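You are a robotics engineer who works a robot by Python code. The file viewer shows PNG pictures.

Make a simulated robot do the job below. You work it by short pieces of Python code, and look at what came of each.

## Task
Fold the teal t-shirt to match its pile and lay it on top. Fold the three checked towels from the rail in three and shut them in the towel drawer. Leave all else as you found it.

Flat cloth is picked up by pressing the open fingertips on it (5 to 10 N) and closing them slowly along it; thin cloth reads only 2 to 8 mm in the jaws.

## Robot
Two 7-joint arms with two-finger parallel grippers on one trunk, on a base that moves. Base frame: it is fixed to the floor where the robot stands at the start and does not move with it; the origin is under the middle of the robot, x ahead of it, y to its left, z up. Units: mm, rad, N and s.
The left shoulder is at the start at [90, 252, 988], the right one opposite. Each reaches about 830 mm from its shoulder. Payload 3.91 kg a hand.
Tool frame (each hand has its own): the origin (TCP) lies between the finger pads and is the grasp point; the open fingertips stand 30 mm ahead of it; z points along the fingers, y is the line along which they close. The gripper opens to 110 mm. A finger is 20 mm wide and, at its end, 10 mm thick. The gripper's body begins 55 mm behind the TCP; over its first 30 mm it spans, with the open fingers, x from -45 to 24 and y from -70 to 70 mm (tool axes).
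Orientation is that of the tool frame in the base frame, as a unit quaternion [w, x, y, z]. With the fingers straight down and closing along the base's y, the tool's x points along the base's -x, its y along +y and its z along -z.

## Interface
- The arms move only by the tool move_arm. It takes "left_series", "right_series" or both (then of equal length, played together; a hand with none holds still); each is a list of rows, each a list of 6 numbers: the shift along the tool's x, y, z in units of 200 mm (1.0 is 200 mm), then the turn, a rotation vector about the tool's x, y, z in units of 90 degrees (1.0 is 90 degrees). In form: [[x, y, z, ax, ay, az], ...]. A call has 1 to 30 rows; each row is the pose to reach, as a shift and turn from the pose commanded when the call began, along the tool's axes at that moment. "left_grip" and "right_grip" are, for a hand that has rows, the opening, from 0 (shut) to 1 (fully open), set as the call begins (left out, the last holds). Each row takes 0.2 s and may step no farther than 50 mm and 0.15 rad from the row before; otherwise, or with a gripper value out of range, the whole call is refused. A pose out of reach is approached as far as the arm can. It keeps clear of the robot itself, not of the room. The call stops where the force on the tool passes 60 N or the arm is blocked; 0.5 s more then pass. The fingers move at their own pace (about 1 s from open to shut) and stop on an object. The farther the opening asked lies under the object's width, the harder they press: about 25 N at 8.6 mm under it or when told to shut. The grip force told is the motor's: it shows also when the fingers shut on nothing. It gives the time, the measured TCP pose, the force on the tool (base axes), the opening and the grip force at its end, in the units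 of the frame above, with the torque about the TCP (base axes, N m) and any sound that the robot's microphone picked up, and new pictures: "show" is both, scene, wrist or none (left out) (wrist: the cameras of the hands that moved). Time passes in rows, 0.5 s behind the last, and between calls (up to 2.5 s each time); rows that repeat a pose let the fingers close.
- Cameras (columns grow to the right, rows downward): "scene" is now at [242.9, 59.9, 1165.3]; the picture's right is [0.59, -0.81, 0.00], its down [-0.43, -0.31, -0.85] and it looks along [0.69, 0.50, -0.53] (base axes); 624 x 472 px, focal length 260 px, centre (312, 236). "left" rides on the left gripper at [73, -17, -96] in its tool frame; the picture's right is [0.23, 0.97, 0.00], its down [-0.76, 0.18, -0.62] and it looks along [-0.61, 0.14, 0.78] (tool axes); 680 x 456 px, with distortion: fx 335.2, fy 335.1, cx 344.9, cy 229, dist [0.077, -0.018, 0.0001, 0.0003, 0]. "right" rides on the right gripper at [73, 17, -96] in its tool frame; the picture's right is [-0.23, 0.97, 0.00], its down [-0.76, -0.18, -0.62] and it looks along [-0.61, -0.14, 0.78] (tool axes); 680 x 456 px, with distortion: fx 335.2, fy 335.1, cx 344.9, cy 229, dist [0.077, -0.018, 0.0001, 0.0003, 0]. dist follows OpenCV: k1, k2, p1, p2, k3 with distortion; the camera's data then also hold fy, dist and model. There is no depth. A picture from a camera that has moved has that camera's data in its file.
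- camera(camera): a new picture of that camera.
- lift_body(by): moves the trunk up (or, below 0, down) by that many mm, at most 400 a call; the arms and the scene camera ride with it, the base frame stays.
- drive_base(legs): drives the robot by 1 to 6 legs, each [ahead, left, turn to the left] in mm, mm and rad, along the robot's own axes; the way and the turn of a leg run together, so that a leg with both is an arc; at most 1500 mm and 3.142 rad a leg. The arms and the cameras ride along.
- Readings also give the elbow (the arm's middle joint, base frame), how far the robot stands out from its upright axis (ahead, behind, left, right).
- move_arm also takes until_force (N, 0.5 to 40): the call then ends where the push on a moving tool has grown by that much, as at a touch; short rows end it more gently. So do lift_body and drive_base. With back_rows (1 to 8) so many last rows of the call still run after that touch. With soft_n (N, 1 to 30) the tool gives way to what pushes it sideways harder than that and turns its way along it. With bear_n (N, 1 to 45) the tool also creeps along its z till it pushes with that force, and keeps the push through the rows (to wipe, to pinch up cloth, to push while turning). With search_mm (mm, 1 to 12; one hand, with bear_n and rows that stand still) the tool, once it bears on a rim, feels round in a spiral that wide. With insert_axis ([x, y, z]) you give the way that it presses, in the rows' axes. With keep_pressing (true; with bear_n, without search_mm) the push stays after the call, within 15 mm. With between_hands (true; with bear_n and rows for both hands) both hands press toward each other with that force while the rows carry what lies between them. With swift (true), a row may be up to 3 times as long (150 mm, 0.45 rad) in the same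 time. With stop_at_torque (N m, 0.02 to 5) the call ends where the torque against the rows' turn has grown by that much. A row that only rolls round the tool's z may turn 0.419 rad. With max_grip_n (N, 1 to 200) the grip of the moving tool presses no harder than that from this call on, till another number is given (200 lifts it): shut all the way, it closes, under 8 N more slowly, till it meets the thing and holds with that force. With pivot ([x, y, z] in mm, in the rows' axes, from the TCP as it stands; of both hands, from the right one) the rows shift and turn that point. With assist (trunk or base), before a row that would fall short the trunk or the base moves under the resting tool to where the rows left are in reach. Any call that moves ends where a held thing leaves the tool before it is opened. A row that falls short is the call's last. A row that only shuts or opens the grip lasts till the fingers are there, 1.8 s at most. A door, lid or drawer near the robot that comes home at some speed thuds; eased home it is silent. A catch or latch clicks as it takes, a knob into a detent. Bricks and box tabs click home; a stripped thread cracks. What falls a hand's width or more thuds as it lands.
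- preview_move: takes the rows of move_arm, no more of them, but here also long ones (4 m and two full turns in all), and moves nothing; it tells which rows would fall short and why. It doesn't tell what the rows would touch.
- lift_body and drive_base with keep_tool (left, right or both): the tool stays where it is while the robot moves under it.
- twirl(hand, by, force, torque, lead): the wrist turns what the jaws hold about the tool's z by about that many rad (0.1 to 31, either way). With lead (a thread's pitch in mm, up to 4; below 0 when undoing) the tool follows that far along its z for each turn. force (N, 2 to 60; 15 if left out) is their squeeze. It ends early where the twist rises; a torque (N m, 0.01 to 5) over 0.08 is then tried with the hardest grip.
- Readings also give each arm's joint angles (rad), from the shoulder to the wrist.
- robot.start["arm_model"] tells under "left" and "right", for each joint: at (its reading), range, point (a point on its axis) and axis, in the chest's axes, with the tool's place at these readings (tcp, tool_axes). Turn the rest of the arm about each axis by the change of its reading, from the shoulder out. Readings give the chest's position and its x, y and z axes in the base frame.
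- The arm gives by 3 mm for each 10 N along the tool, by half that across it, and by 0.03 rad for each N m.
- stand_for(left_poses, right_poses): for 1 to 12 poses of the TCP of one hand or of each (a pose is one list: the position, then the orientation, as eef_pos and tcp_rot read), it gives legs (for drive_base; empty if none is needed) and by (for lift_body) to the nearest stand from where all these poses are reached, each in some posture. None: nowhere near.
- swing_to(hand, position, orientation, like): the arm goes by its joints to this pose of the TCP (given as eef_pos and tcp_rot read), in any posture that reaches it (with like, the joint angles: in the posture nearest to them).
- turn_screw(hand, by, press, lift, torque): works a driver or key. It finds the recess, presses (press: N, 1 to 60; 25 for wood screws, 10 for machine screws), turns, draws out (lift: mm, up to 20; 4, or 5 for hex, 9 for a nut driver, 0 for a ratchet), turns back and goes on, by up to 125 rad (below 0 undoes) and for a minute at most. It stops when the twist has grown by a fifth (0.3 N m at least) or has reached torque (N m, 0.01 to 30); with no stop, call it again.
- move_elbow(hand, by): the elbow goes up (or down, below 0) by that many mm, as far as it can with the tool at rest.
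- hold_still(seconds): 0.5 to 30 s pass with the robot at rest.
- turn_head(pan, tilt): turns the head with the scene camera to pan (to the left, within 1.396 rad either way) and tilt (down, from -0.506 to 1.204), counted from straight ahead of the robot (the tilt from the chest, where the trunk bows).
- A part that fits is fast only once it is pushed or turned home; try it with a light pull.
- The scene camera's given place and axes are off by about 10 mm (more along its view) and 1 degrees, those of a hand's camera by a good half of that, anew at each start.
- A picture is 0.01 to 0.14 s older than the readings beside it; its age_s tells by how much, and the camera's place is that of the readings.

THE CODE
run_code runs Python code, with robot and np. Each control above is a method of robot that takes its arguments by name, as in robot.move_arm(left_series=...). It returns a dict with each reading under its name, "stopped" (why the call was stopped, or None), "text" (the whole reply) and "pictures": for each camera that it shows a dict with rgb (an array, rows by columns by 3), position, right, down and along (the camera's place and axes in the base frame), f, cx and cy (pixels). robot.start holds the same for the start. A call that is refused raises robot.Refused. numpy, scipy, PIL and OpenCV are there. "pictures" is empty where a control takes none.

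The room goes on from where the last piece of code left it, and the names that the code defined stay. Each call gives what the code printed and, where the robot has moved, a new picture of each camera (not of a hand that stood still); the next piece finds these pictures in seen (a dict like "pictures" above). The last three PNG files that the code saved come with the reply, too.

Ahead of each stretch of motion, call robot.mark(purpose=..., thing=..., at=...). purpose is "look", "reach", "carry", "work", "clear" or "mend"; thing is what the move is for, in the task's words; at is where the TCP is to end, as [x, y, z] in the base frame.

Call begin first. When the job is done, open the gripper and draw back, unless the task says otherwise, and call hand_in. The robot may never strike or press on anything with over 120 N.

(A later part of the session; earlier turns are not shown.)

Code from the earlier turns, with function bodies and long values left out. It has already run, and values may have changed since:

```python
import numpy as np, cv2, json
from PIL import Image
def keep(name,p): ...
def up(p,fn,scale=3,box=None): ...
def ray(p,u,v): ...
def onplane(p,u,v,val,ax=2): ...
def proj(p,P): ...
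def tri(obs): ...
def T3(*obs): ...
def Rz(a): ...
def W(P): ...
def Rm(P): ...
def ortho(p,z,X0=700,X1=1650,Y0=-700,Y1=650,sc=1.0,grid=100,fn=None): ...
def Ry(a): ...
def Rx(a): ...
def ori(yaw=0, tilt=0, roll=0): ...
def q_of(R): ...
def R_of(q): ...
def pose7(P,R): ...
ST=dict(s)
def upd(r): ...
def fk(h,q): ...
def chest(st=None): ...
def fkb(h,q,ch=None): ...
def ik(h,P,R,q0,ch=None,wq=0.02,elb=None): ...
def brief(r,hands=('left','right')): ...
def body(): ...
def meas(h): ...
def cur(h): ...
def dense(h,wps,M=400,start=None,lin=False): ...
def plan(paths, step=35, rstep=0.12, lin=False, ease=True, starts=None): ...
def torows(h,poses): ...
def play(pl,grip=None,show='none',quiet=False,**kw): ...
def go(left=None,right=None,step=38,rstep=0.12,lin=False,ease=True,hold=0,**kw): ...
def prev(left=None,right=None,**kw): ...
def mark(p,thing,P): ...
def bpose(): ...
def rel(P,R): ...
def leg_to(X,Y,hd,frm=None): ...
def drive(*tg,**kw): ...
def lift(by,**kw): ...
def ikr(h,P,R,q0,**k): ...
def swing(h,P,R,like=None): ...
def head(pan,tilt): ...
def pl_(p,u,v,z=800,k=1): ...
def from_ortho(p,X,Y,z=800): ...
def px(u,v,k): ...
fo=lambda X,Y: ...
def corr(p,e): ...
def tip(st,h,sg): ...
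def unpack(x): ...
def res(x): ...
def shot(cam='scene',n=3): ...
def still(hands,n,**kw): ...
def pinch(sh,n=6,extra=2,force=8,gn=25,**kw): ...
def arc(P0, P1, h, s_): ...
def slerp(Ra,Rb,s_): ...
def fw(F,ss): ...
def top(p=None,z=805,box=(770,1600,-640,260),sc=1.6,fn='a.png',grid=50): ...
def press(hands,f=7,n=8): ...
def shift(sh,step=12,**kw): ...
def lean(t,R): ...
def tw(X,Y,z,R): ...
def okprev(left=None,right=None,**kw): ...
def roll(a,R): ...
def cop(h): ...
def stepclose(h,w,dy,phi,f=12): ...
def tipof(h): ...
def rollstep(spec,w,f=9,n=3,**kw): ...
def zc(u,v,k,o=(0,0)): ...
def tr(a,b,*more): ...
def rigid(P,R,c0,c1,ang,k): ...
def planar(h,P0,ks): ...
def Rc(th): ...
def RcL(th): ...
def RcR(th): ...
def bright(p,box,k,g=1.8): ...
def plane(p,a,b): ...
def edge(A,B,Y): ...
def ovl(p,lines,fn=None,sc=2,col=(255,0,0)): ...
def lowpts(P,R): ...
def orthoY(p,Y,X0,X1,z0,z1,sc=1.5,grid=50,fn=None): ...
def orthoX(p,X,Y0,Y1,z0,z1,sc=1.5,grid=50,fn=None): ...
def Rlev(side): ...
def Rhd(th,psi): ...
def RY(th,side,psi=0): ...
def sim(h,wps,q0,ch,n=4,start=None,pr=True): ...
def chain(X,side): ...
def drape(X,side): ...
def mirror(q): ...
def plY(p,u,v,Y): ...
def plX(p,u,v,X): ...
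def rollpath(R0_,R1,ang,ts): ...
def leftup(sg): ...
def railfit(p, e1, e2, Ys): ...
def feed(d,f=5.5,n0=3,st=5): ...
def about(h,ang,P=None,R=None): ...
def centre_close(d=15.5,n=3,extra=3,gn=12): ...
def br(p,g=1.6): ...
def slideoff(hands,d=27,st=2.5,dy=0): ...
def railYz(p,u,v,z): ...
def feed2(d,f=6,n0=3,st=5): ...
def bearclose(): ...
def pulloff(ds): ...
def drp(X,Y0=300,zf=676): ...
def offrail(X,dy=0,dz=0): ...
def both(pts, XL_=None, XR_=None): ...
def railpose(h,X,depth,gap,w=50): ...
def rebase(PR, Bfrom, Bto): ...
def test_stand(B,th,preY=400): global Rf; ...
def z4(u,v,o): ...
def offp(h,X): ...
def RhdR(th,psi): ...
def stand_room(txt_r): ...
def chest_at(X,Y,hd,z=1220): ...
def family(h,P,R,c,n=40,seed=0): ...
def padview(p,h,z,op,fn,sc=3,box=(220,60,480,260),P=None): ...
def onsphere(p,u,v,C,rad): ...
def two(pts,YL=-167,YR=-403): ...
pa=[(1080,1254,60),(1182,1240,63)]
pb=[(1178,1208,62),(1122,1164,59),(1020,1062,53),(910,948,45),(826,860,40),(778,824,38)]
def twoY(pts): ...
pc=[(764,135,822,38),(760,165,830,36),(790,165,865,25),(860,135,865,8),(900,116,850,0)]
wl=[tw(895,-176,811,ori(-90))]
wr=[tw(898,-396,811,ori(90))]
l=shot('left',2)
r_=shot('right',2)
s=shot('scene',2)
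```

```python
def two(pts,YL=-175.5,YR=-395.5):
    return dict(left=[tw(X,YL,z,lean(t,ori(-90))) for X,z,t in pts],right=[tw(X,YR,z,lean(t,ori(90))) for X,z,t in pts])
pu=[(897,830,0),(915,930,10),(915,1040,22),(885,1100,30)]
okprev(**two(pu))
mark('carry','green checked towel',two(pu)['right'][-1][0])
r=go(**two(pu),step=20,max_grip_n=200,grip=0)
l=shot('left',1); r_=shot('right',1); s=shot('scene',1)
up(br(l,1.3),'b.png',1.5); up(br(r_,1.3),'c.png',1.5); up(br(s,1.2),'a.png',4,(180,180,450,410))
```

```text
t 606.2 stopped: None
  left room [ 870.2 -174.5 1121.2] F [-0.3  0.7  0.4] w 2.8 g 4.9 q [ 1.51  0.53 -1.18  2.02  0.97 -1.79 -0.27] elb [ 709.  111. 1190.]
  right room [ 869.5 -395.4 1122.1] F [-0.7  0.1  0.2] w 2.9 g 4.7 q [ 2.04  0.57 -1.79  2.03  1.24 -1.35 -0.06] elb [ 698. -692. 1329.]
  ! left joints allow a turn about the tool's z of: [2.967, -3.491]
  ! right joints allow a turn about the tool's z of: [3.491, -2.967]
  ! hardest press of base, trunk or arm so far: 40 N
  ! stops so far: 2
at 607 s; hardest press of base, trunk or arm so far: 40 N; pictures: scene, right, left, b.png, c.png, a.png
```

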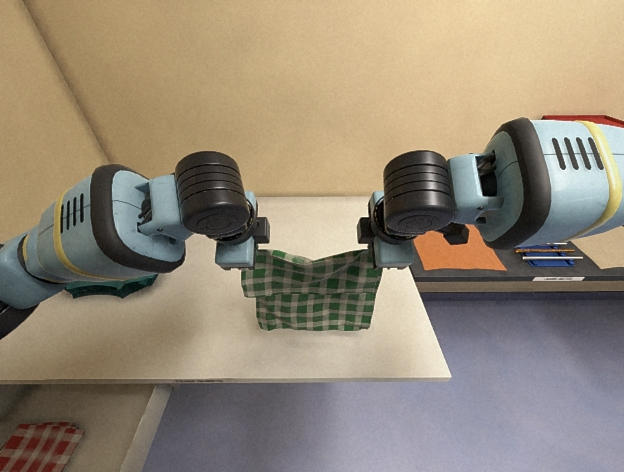

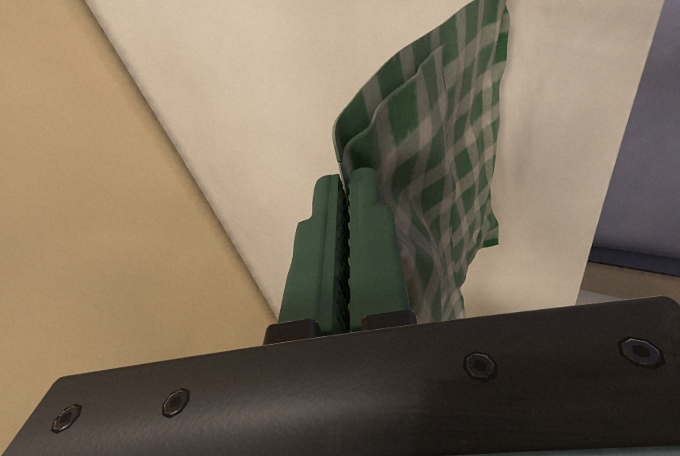

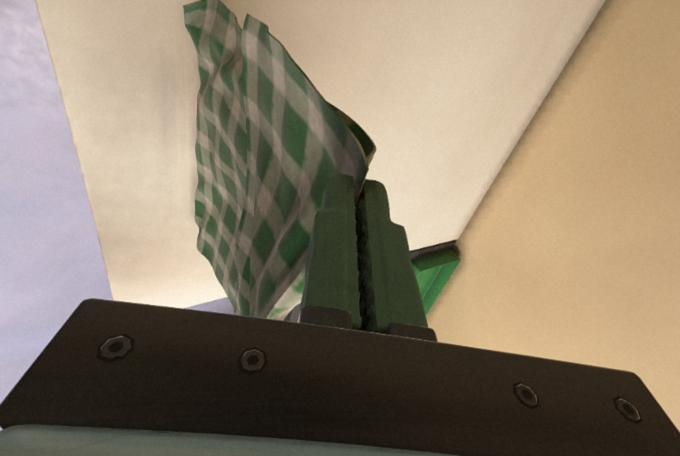

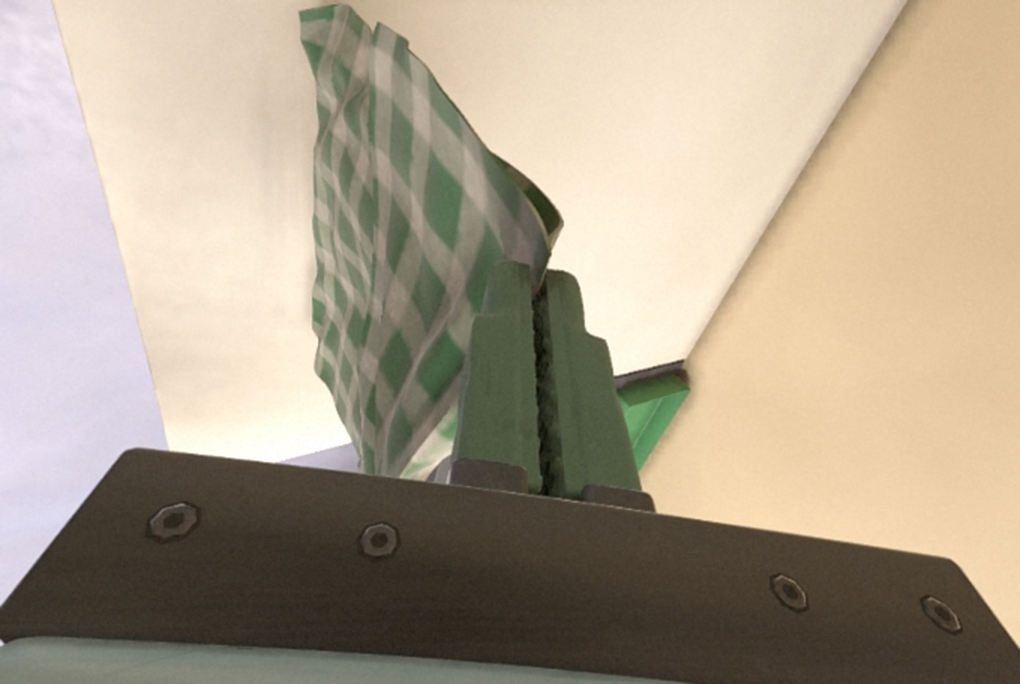

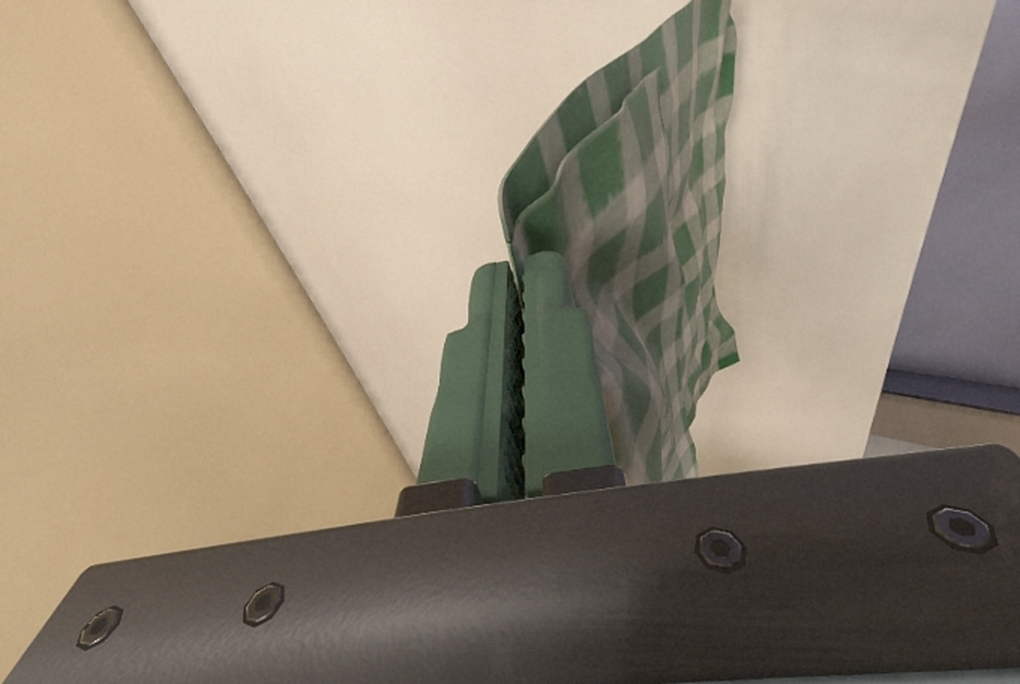

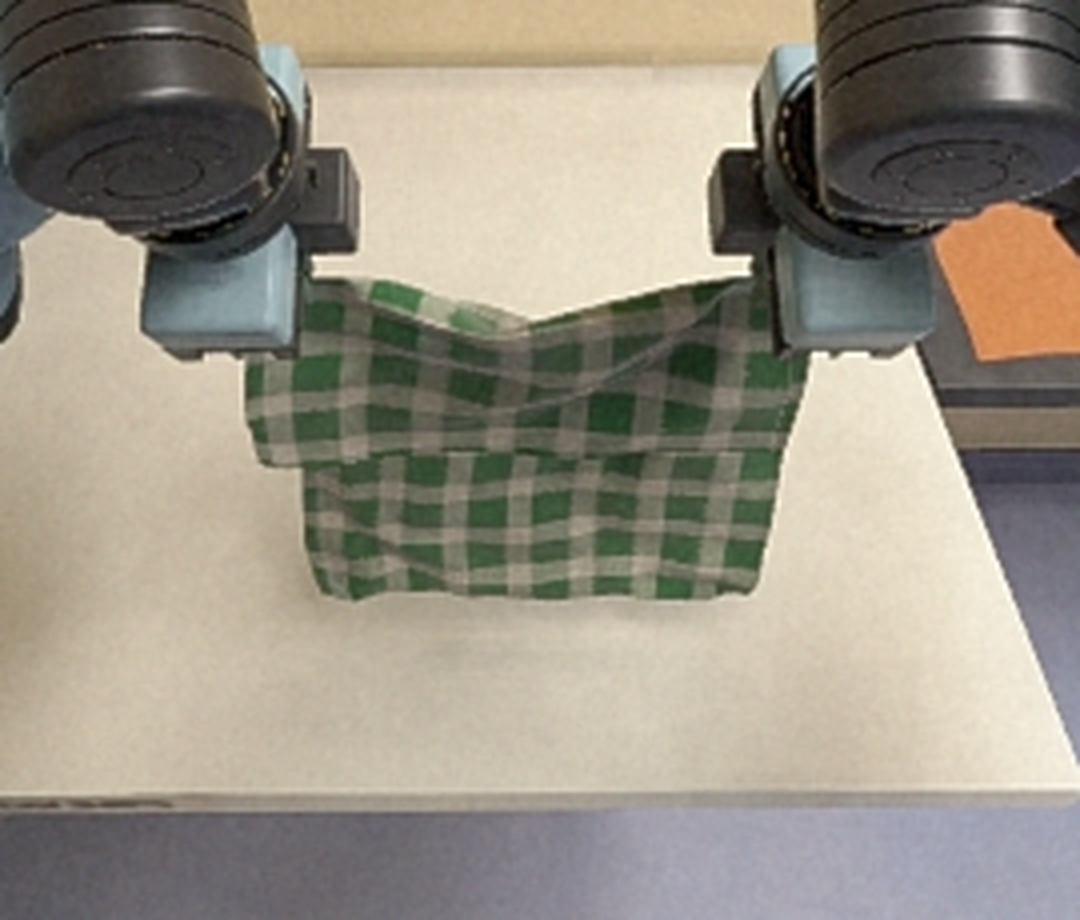

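```python
r=go(**two([(880,1100,30)],-172,-399),step=10,quiet=True)
D=np.array([548,-170,np.radians(88)])
B0=np.r_[bpose()[0],bpose()[1]]
mark('carry','green checked towel',rebase(cur('right'),B0,D)[0])
drive(tuple(D))
print(tipof('left'),tipof('right'))
s=shot('scene',1); l=shot('left',1); r_=shot('right',1)
up(br(s,1.3),'a.png',4,(180,200,450,450)); up(br(l,1.3),'b.png',1.5); up(br(r_,1.5),'c.png',1.5)
```

```text
t 613.2 stopped: None
  left room [ 449.7  299.3 1126.3] F [-0.1  0.  -0.4] w 2.8 g 5.1 q [ 1.53  0.54 -1.21  2.04  1.   -1.79 -0.24] elb [ 156.  154. 1200.]
  right room [ 676.3  291.8 1122.3] F [0.1 0.2 0.2] w 2.9 g 4.5 q [ 2.04  0.58 -1.79  2.05  1.23 -1.36 -0.05] elb [ 967.  113. 1329.]
  ! hardest press of base, trunk or arm so far: 40 N
  ! stops so far: 2
base room [ 547. -165.    0.] 1.532 chest [ 545. -176. 1254.] pitch 9.8 out [490.0, 280.0, 470.0, 480.0] [-503.0, 11.0] [0.002, 0.702]
[ 450.09349426  314.29643461 1100.29963981] [ 676.73664785  306.89192907 1096.35809706]
at 614 s; hardest press of base, trunk or arm so far: 40 N; pictures: scene, right, left, a.png, b.png, c.png
```

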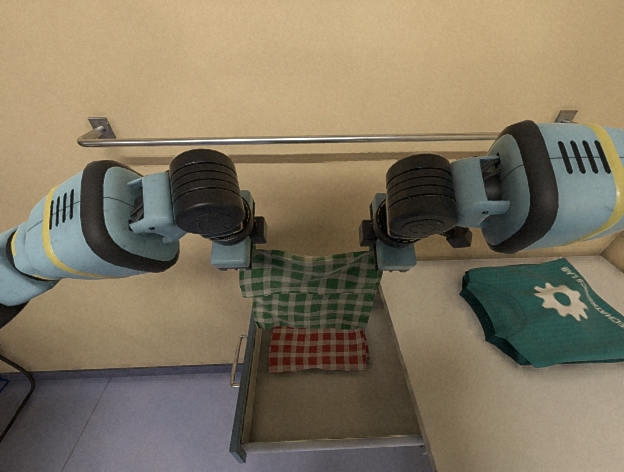

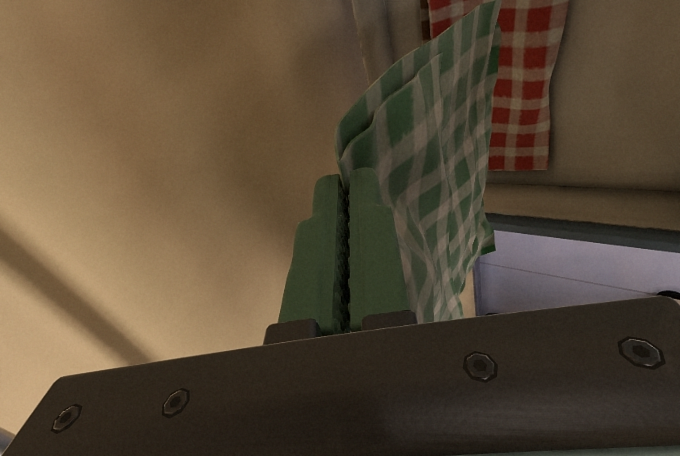

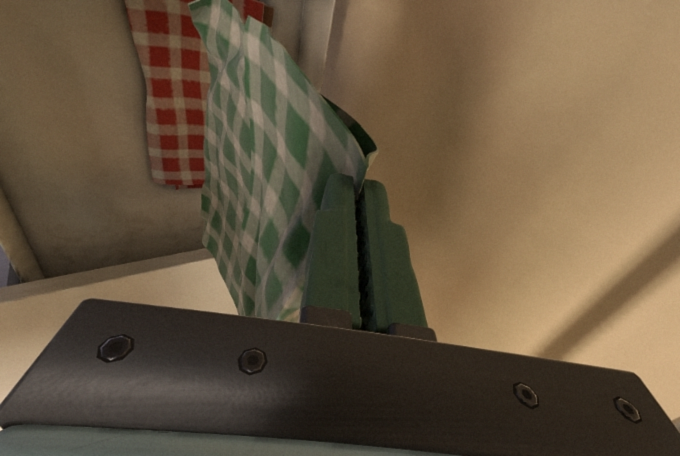

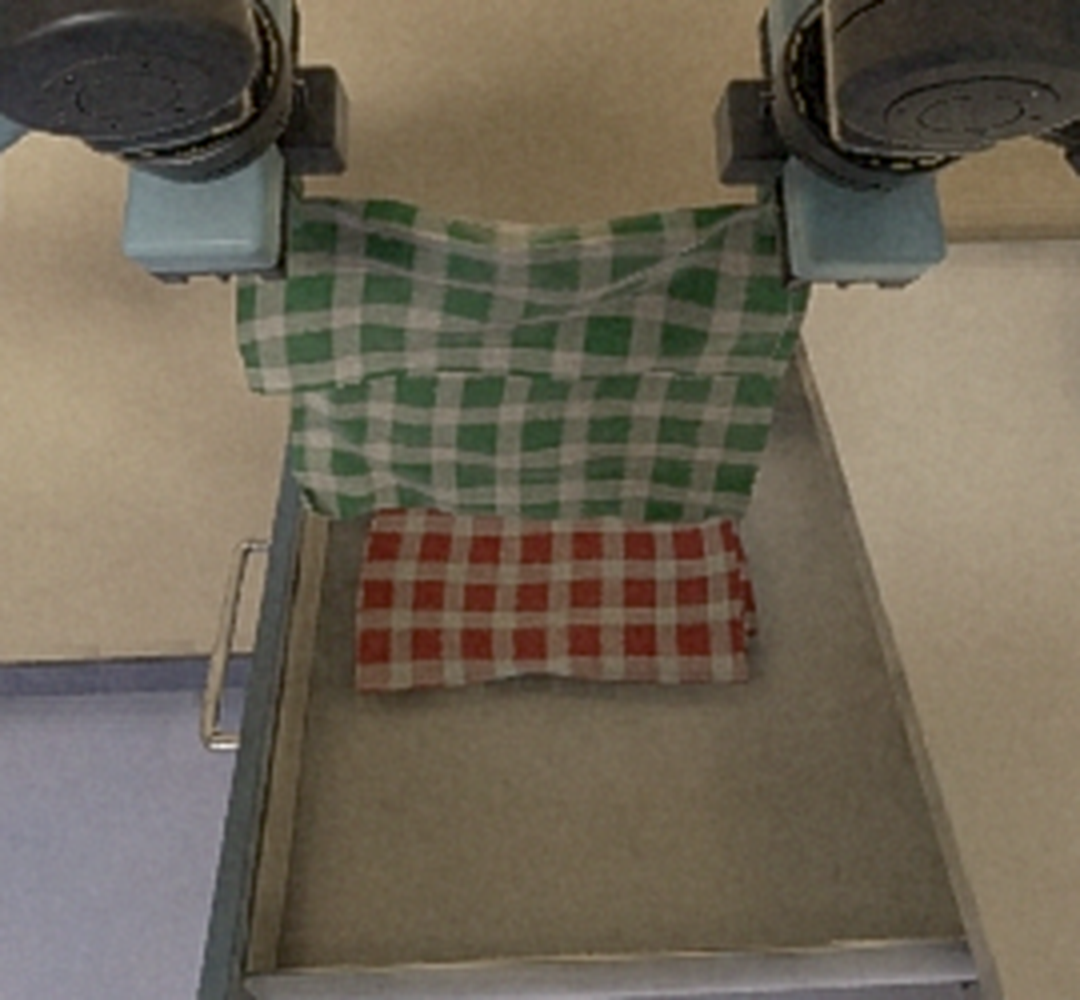

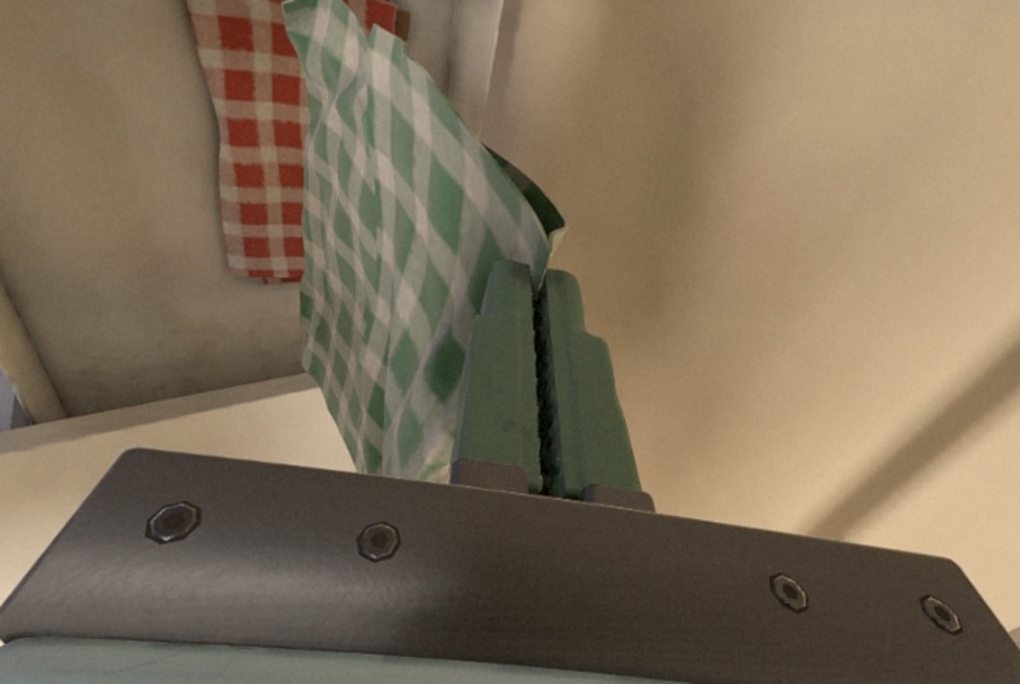

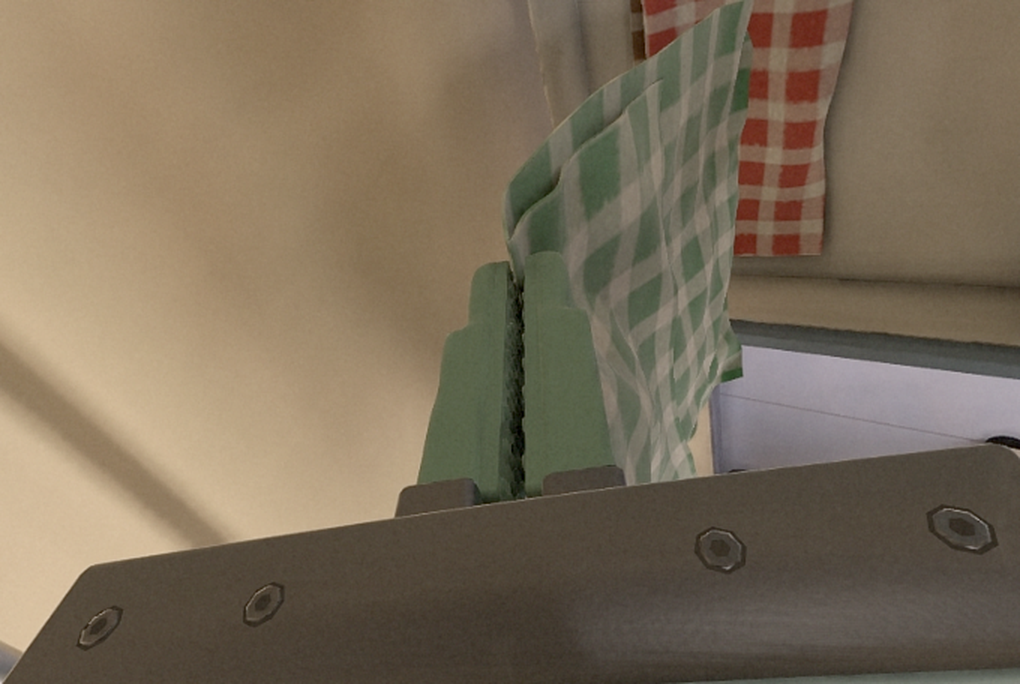

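```python
s=shot('scene',4); l=shot('left',4); r_=shot('right',4)
print('red near corners',tr((s,269.7,372.3),(r_,548,169)),tr((s,366.5,370),(l,153,182)))
print('scene only',pl_(s,269.7,372.3,685),pl_(s,366.5,370,685),pl_(s,273,328,697),pl_(s,363,330,697))
print('far',pl_(l,276,27,685),pl_(r_,423,40,685))
print('hem L',tr((s,259,328.5),(l,190,4),(r_,495,251)),'hem R',tr((s,366,329.5),(l,203,243)))
print('flap L',tr((s,243,297.5),(l,249,16)),'flap R',tr((s,374,293.5),(r_,441,54)))
up(br(l,1.4),'b.png',3,(130,0,420,330)); up(br(r_,1.6),'c.png',3,(300,0,590,330))
Image.fromarray(ortho(br(s,1.5),690,330,820,80,520,2,50)).save('a.png')
```

```text
red near corners (array([440.3, 271. , 701.4]), [0.5, 0.5]) (array([703.5, 263. , 706.9]), [0.5, 0.5])
scene only [438.3 277.3 685. ] [708.5 272.4 685. ] [439.  405.2 697. ] [718.9 386.7 697. ]
far [484.7 446.2 685. ] [631.7 439.9 685. ]
hem L (array([435. , 299.7, 880. ]), [3.7, 2.9, 1.4]) hem R (array([688.6, 293.6, 868.6]), [3.4, 3.4])
flap L (array([415.7, 305.6, 992.7]), [3.4, 3.4]) flap R (array([689.7, 303.8, 990.9]), [1.4, 1.4])
at 614 s; hardest press of base, trunk or arm so far: 40 N; pictures: b.png, c.png, a.png
```

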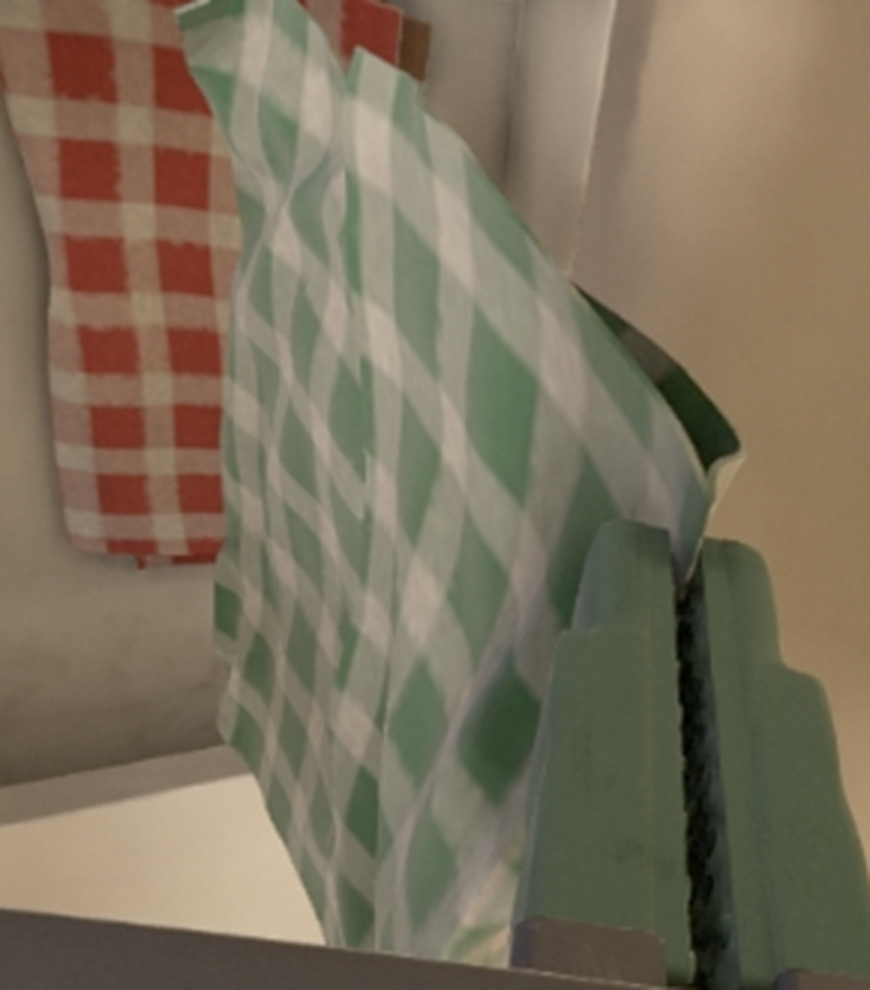

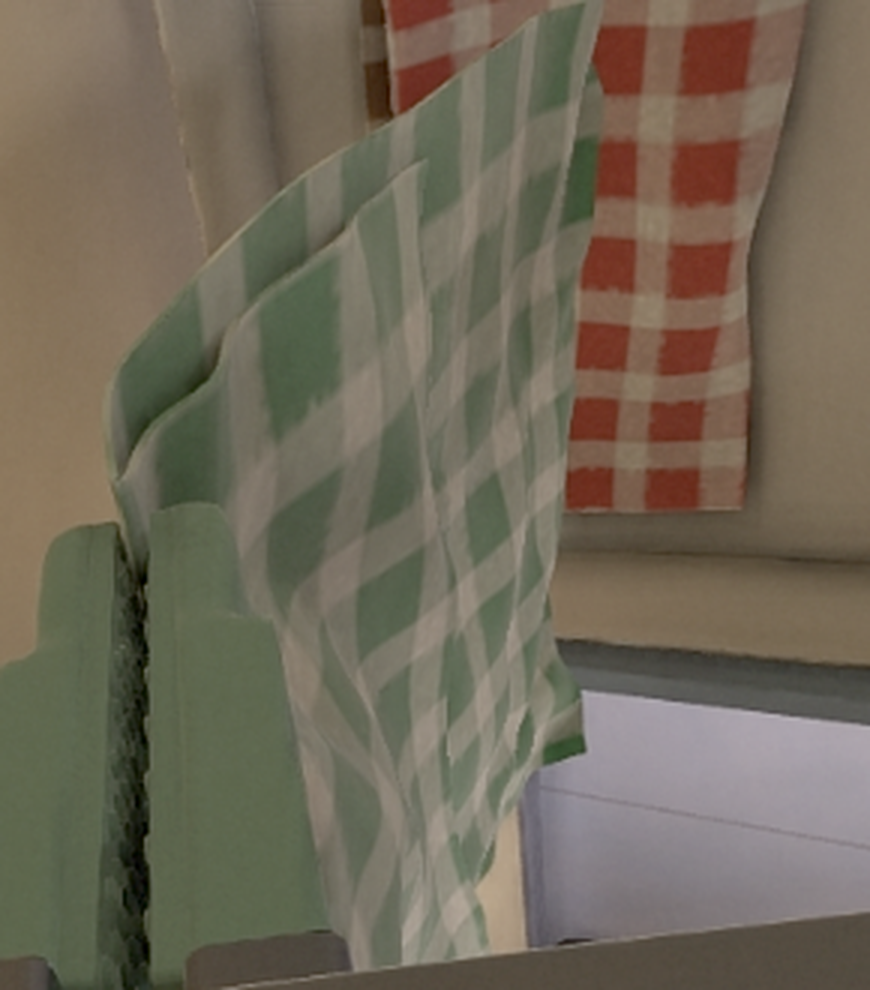

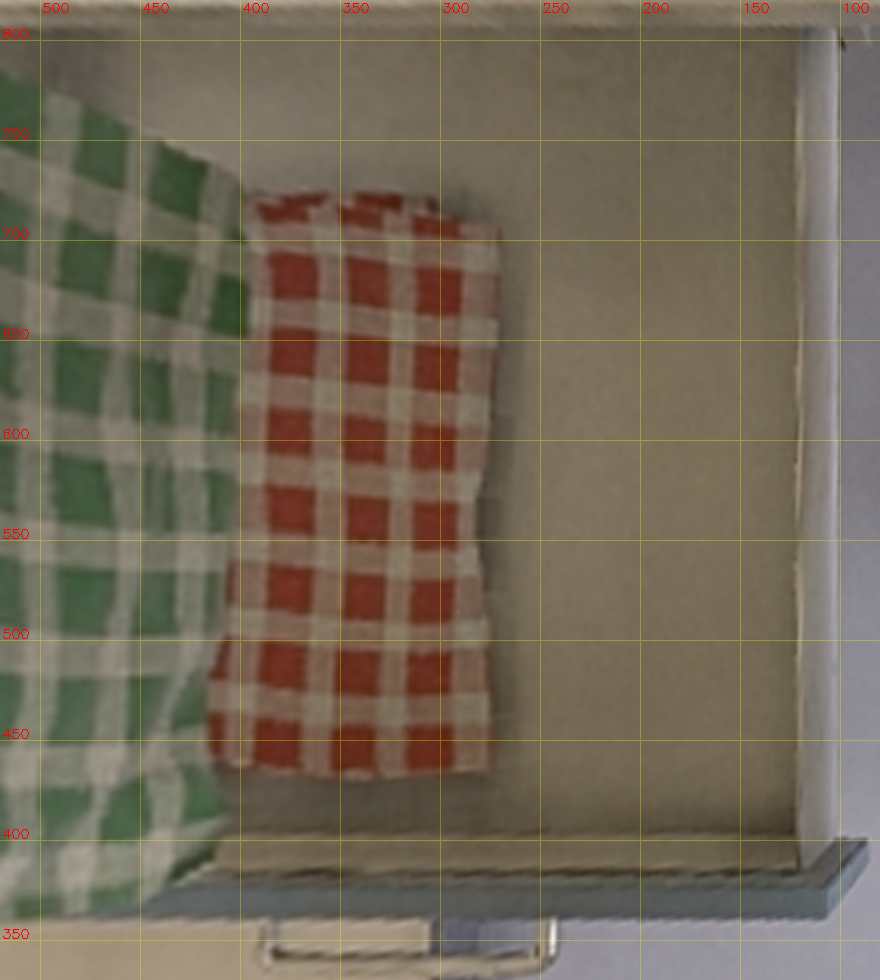

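```python
def bothG(pts,XL_=453,XR_=680):
    return dict(left=[tw(XL_,Y+dy/2,z+dz/2,RY(t,'L')) for Y,z,t,dy,dz in pts],right=[tw(XR_,Y-dy/2,z-dz/2,RY(t,'R')) for Y,z,t,dy,dz in pts])
pa=[(272,1040,60,6,0),(268,992,60,6,0),(279,957,60,6,0),(343,899,59,6,0),(412,830,58,6,0)]
pb=[(423,812,58,6,0),(398,781,58,6,0),(360,747,58,6,0),(325,725,58,6,0),(305,716,58,6,0)]
prev(**bothG(pa+pb))
okprev(**bothG(pa+pb))
mark('work','green checked towel',bothG(pa)['right'][-1][0])
r=go(**bothG(pa),step=15)
s=shot('scene',3); l=shot('left',3); r_=shot('right',3)
Image.fromarray(ortho(br(s,1.5),698,380,780,220,520,3,50)).save('a.png'); up(br(l,1.4),'b.png',1.6); up(br(r_,1.6),'c.png',1.6)
```

```text
17 rows: every row is in reach
t 619.7 stopped: None
  left room [452.6 398.9 855.7] F [-0.3 -0.5 -0.2] w 2.8 g 4.7 q [ 1.2   0.4  -1.47  1.41  0.56 -1.15 -0.34] elb [ 203.  131. 1088.]
  right room [679.5 393.3 855.8] F [ 0.1 -0.2  0.1] w 2.9 g 4.4 q [ 1.54  0.36 -2.    1.41  0.79 -0.88 -0.1 ] elb [ 900.  145. 1173.]
  ! left joints allow a turn about the tool's z of: [3.316, -4.189]
  ! right joints allow a turn about the tool's z of: [4.363, -3.316]
  ! hardest press of base, trunk or arm so far: 40 N
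  ! stops so far: 2
at 620 s; hardest press of base, trunk or arm so far: 40 N; pictures: scene, right, left, a.png, b.png, c.png
```

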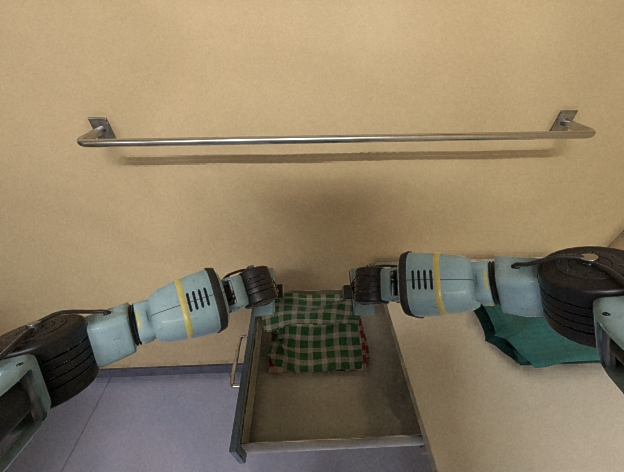

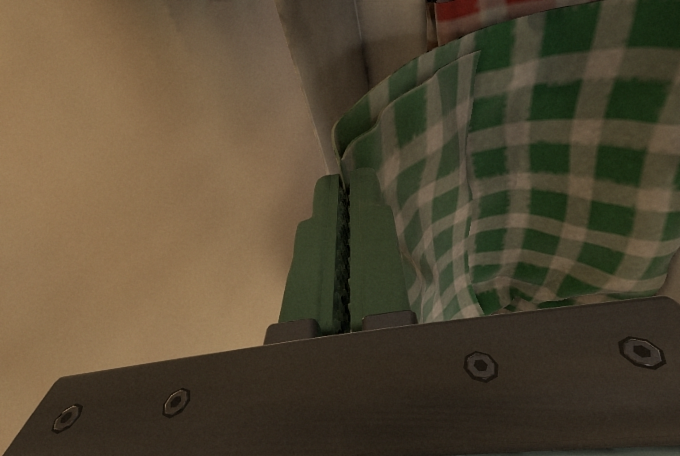

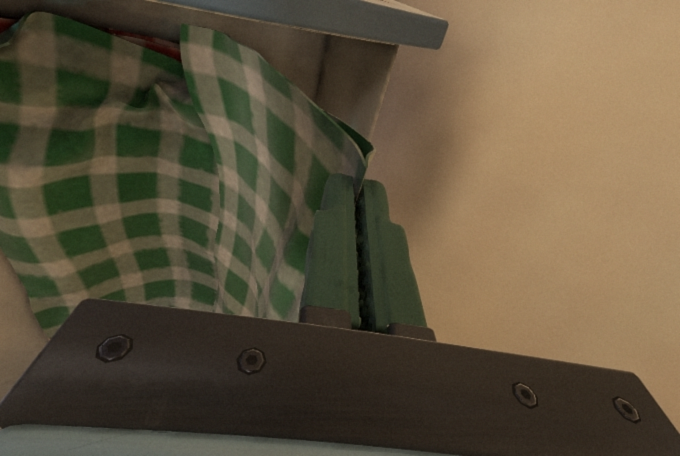

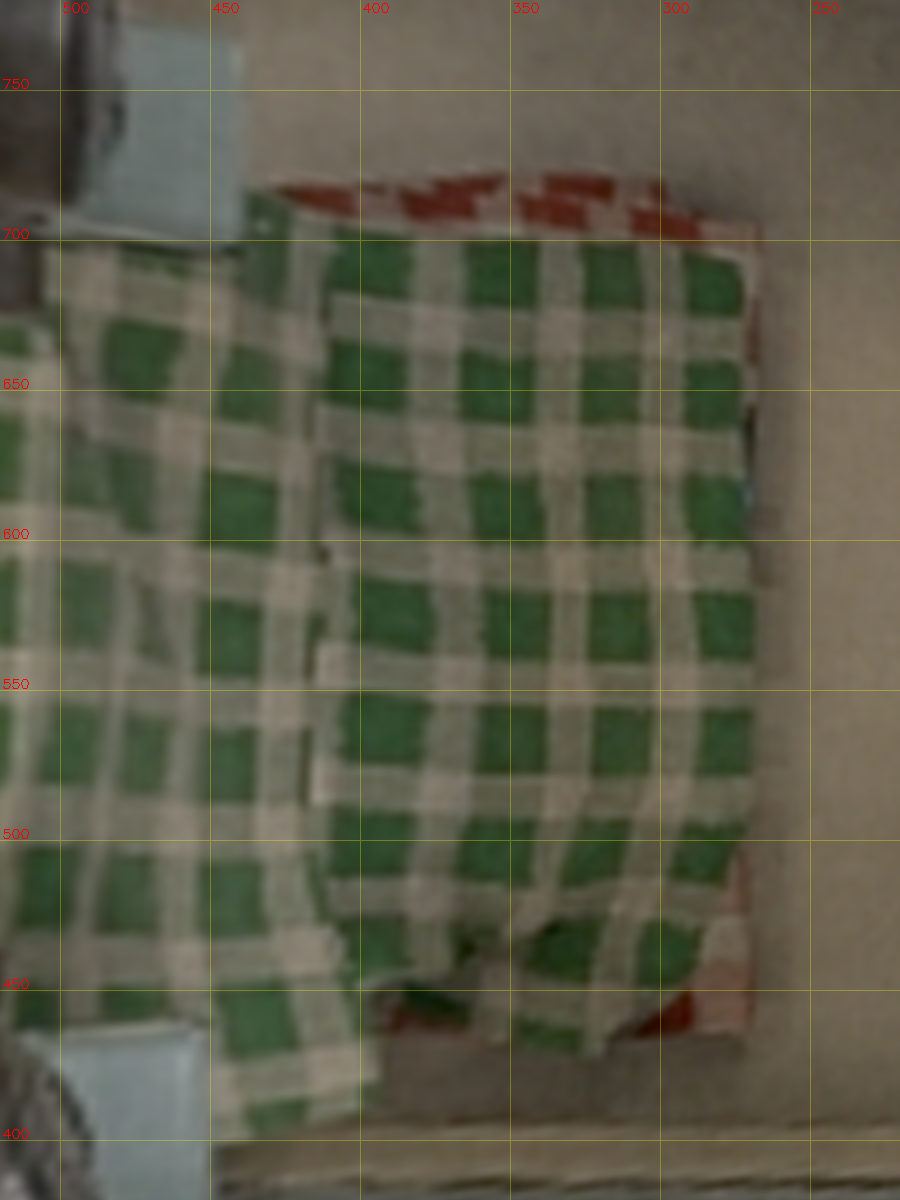

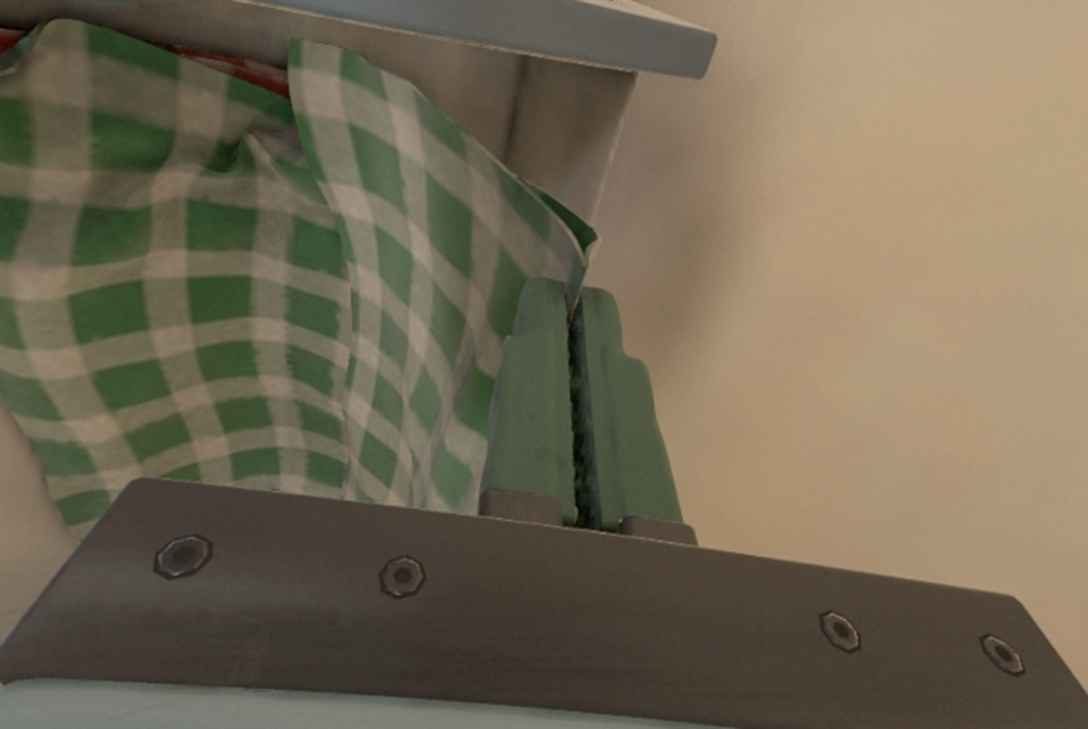

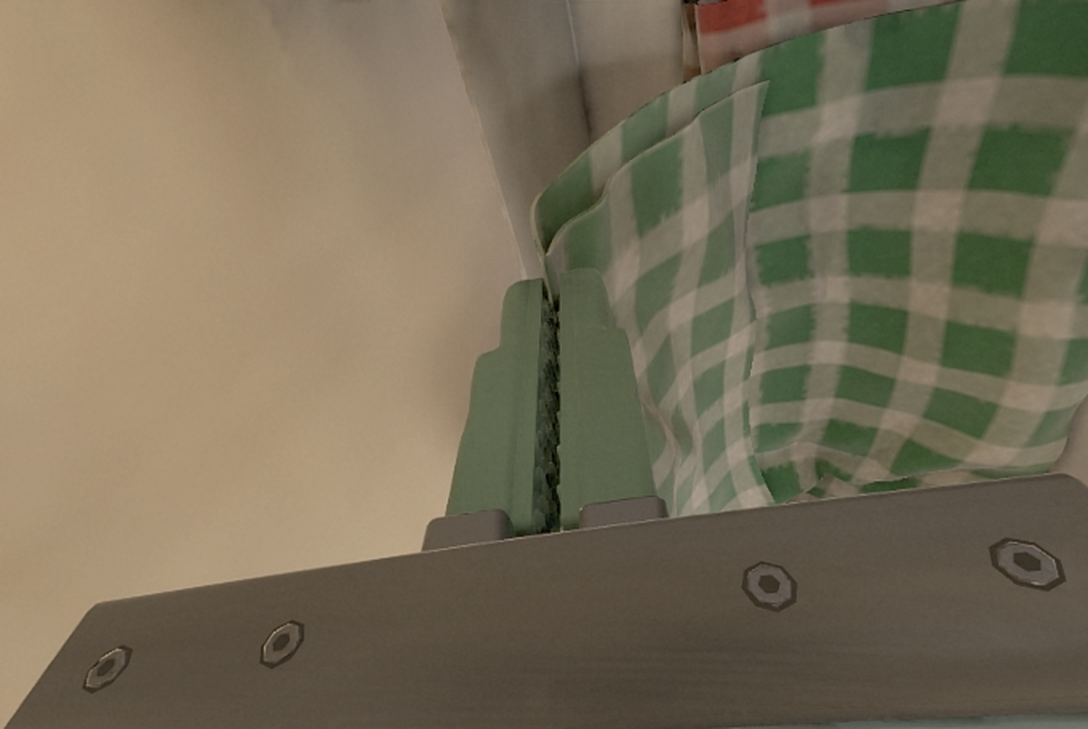

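```python
s=shot('scene',10); l=shot('left',6); r_=shot('right',6)
up(br(s,1.7),'a.png',14,(250,310,320,385)); up(br(l,1.7),'b.png',5,(0,0,230,160)); up(br(r_,1.8),'c.png',5,(450,210,680,330))
```

```text
at 620 s; hardest press of base, trunk or arm so far: 40 N; pictures: a.png, b.png, c.png
```

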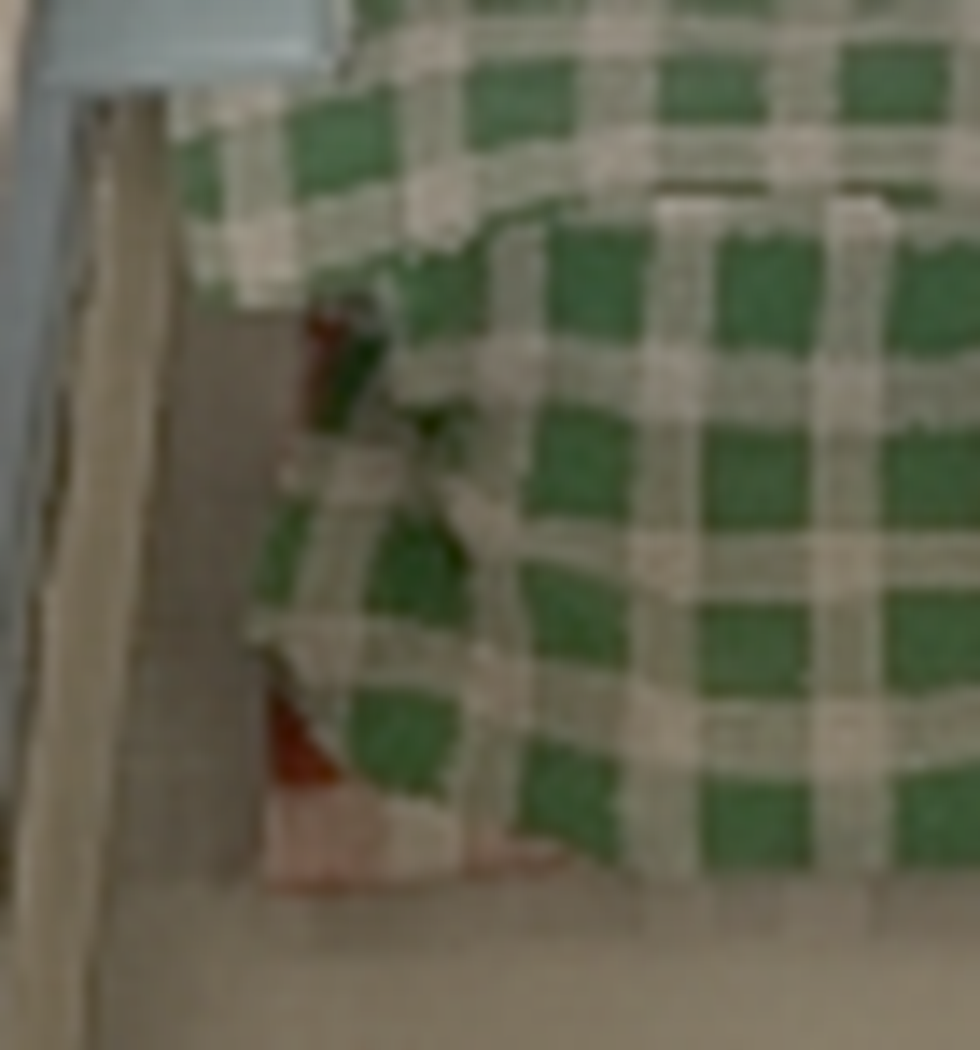

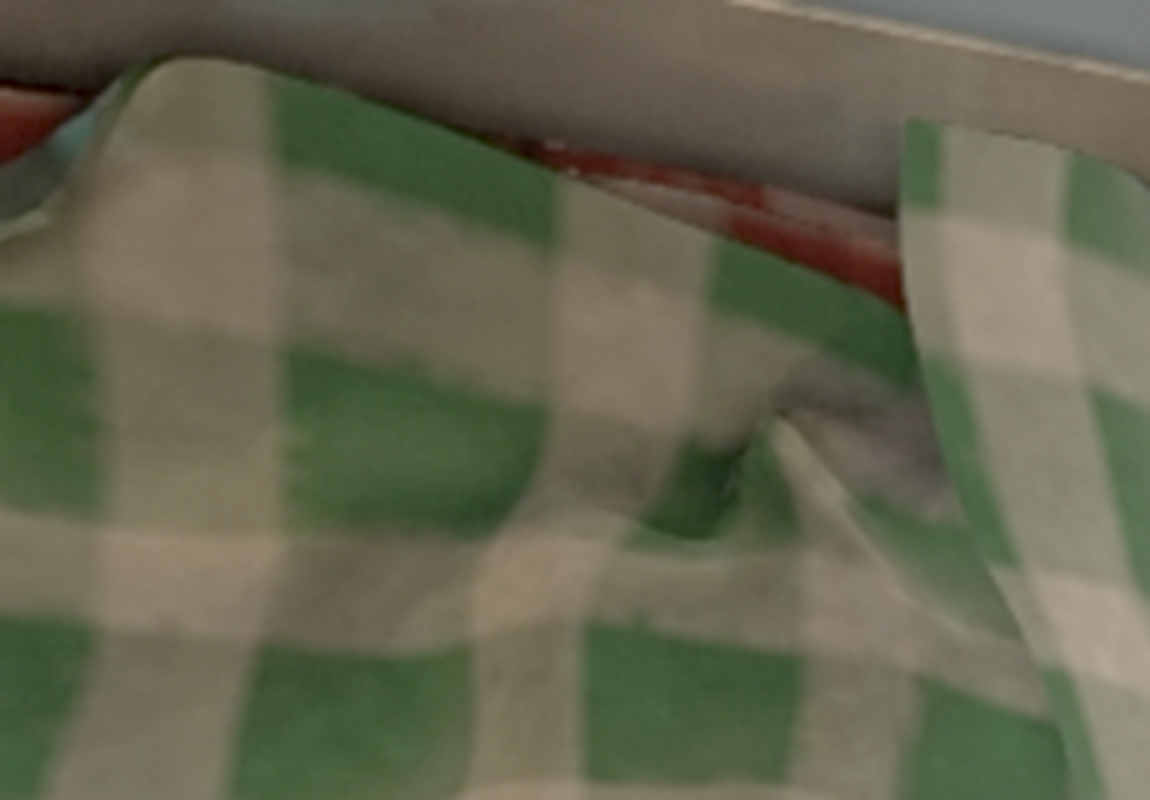

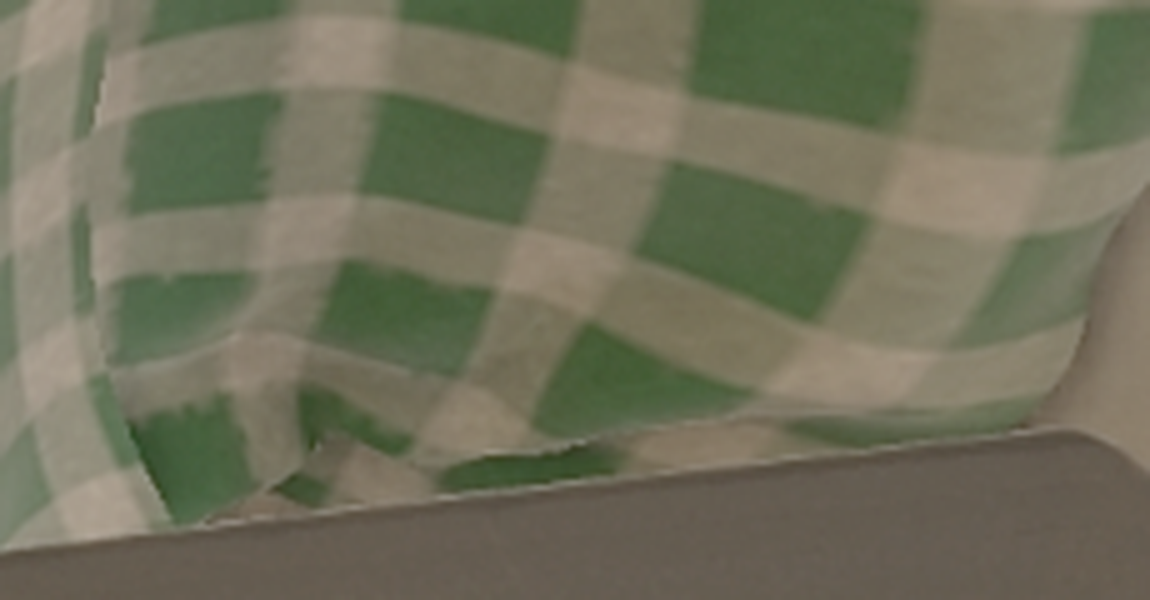

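```python
pb=[(416,813,58,6,0),(392,782,58,6,0),(354,748,58,6,0),(320,727,58,6,0),(302,718,58,6,0)]
okprev(**bothG(pb))
mark('work','green checked towel',bothG(pb)['right'][-1][0])
r=go(**bothG(pb),step=11)
s=shot('scene',3); l=shot('left',3); r_=shot('right',3)
Image.fromarray(ortho(br(s,1.5),705,380,780,220,520,3,50)).save('a.png'); up(br(l,1.5),'b.png',1.6); up(br(r_,1.7),'c.png',1.6)
```

```text
t 624.2 stopped: None
  left room [453.1 288.9 743.3] F [0.  0.  0.4] w 2.8 g 4.7 q [ 0.94  0.43 -1.57  1.51  0.24 -1.12 -0.08] elb [ 192.   78. 1025.]
  right room [679.1 284.1 743.7] F [0.  0.1 0.4] w 2.9 g 4.5 q [ 1.28  0.39 -2.06  1.52  0.39 -0.95  0.22] elb [ 909.  111. 1098.]
  ! left joints allow a turn about the tool's z of: [3.665, -3.665]
  ! right joints allow a turn about the tool's z of: [4.189, -3.665]
  ! hardest press of base, trunk or arm so far: 40 N
  ! stops so far: 2
at 624 s; hardest press of base, trunk or arm so far: 40 N; pictures: scene, right, left, a.png, b.png, c.png
```

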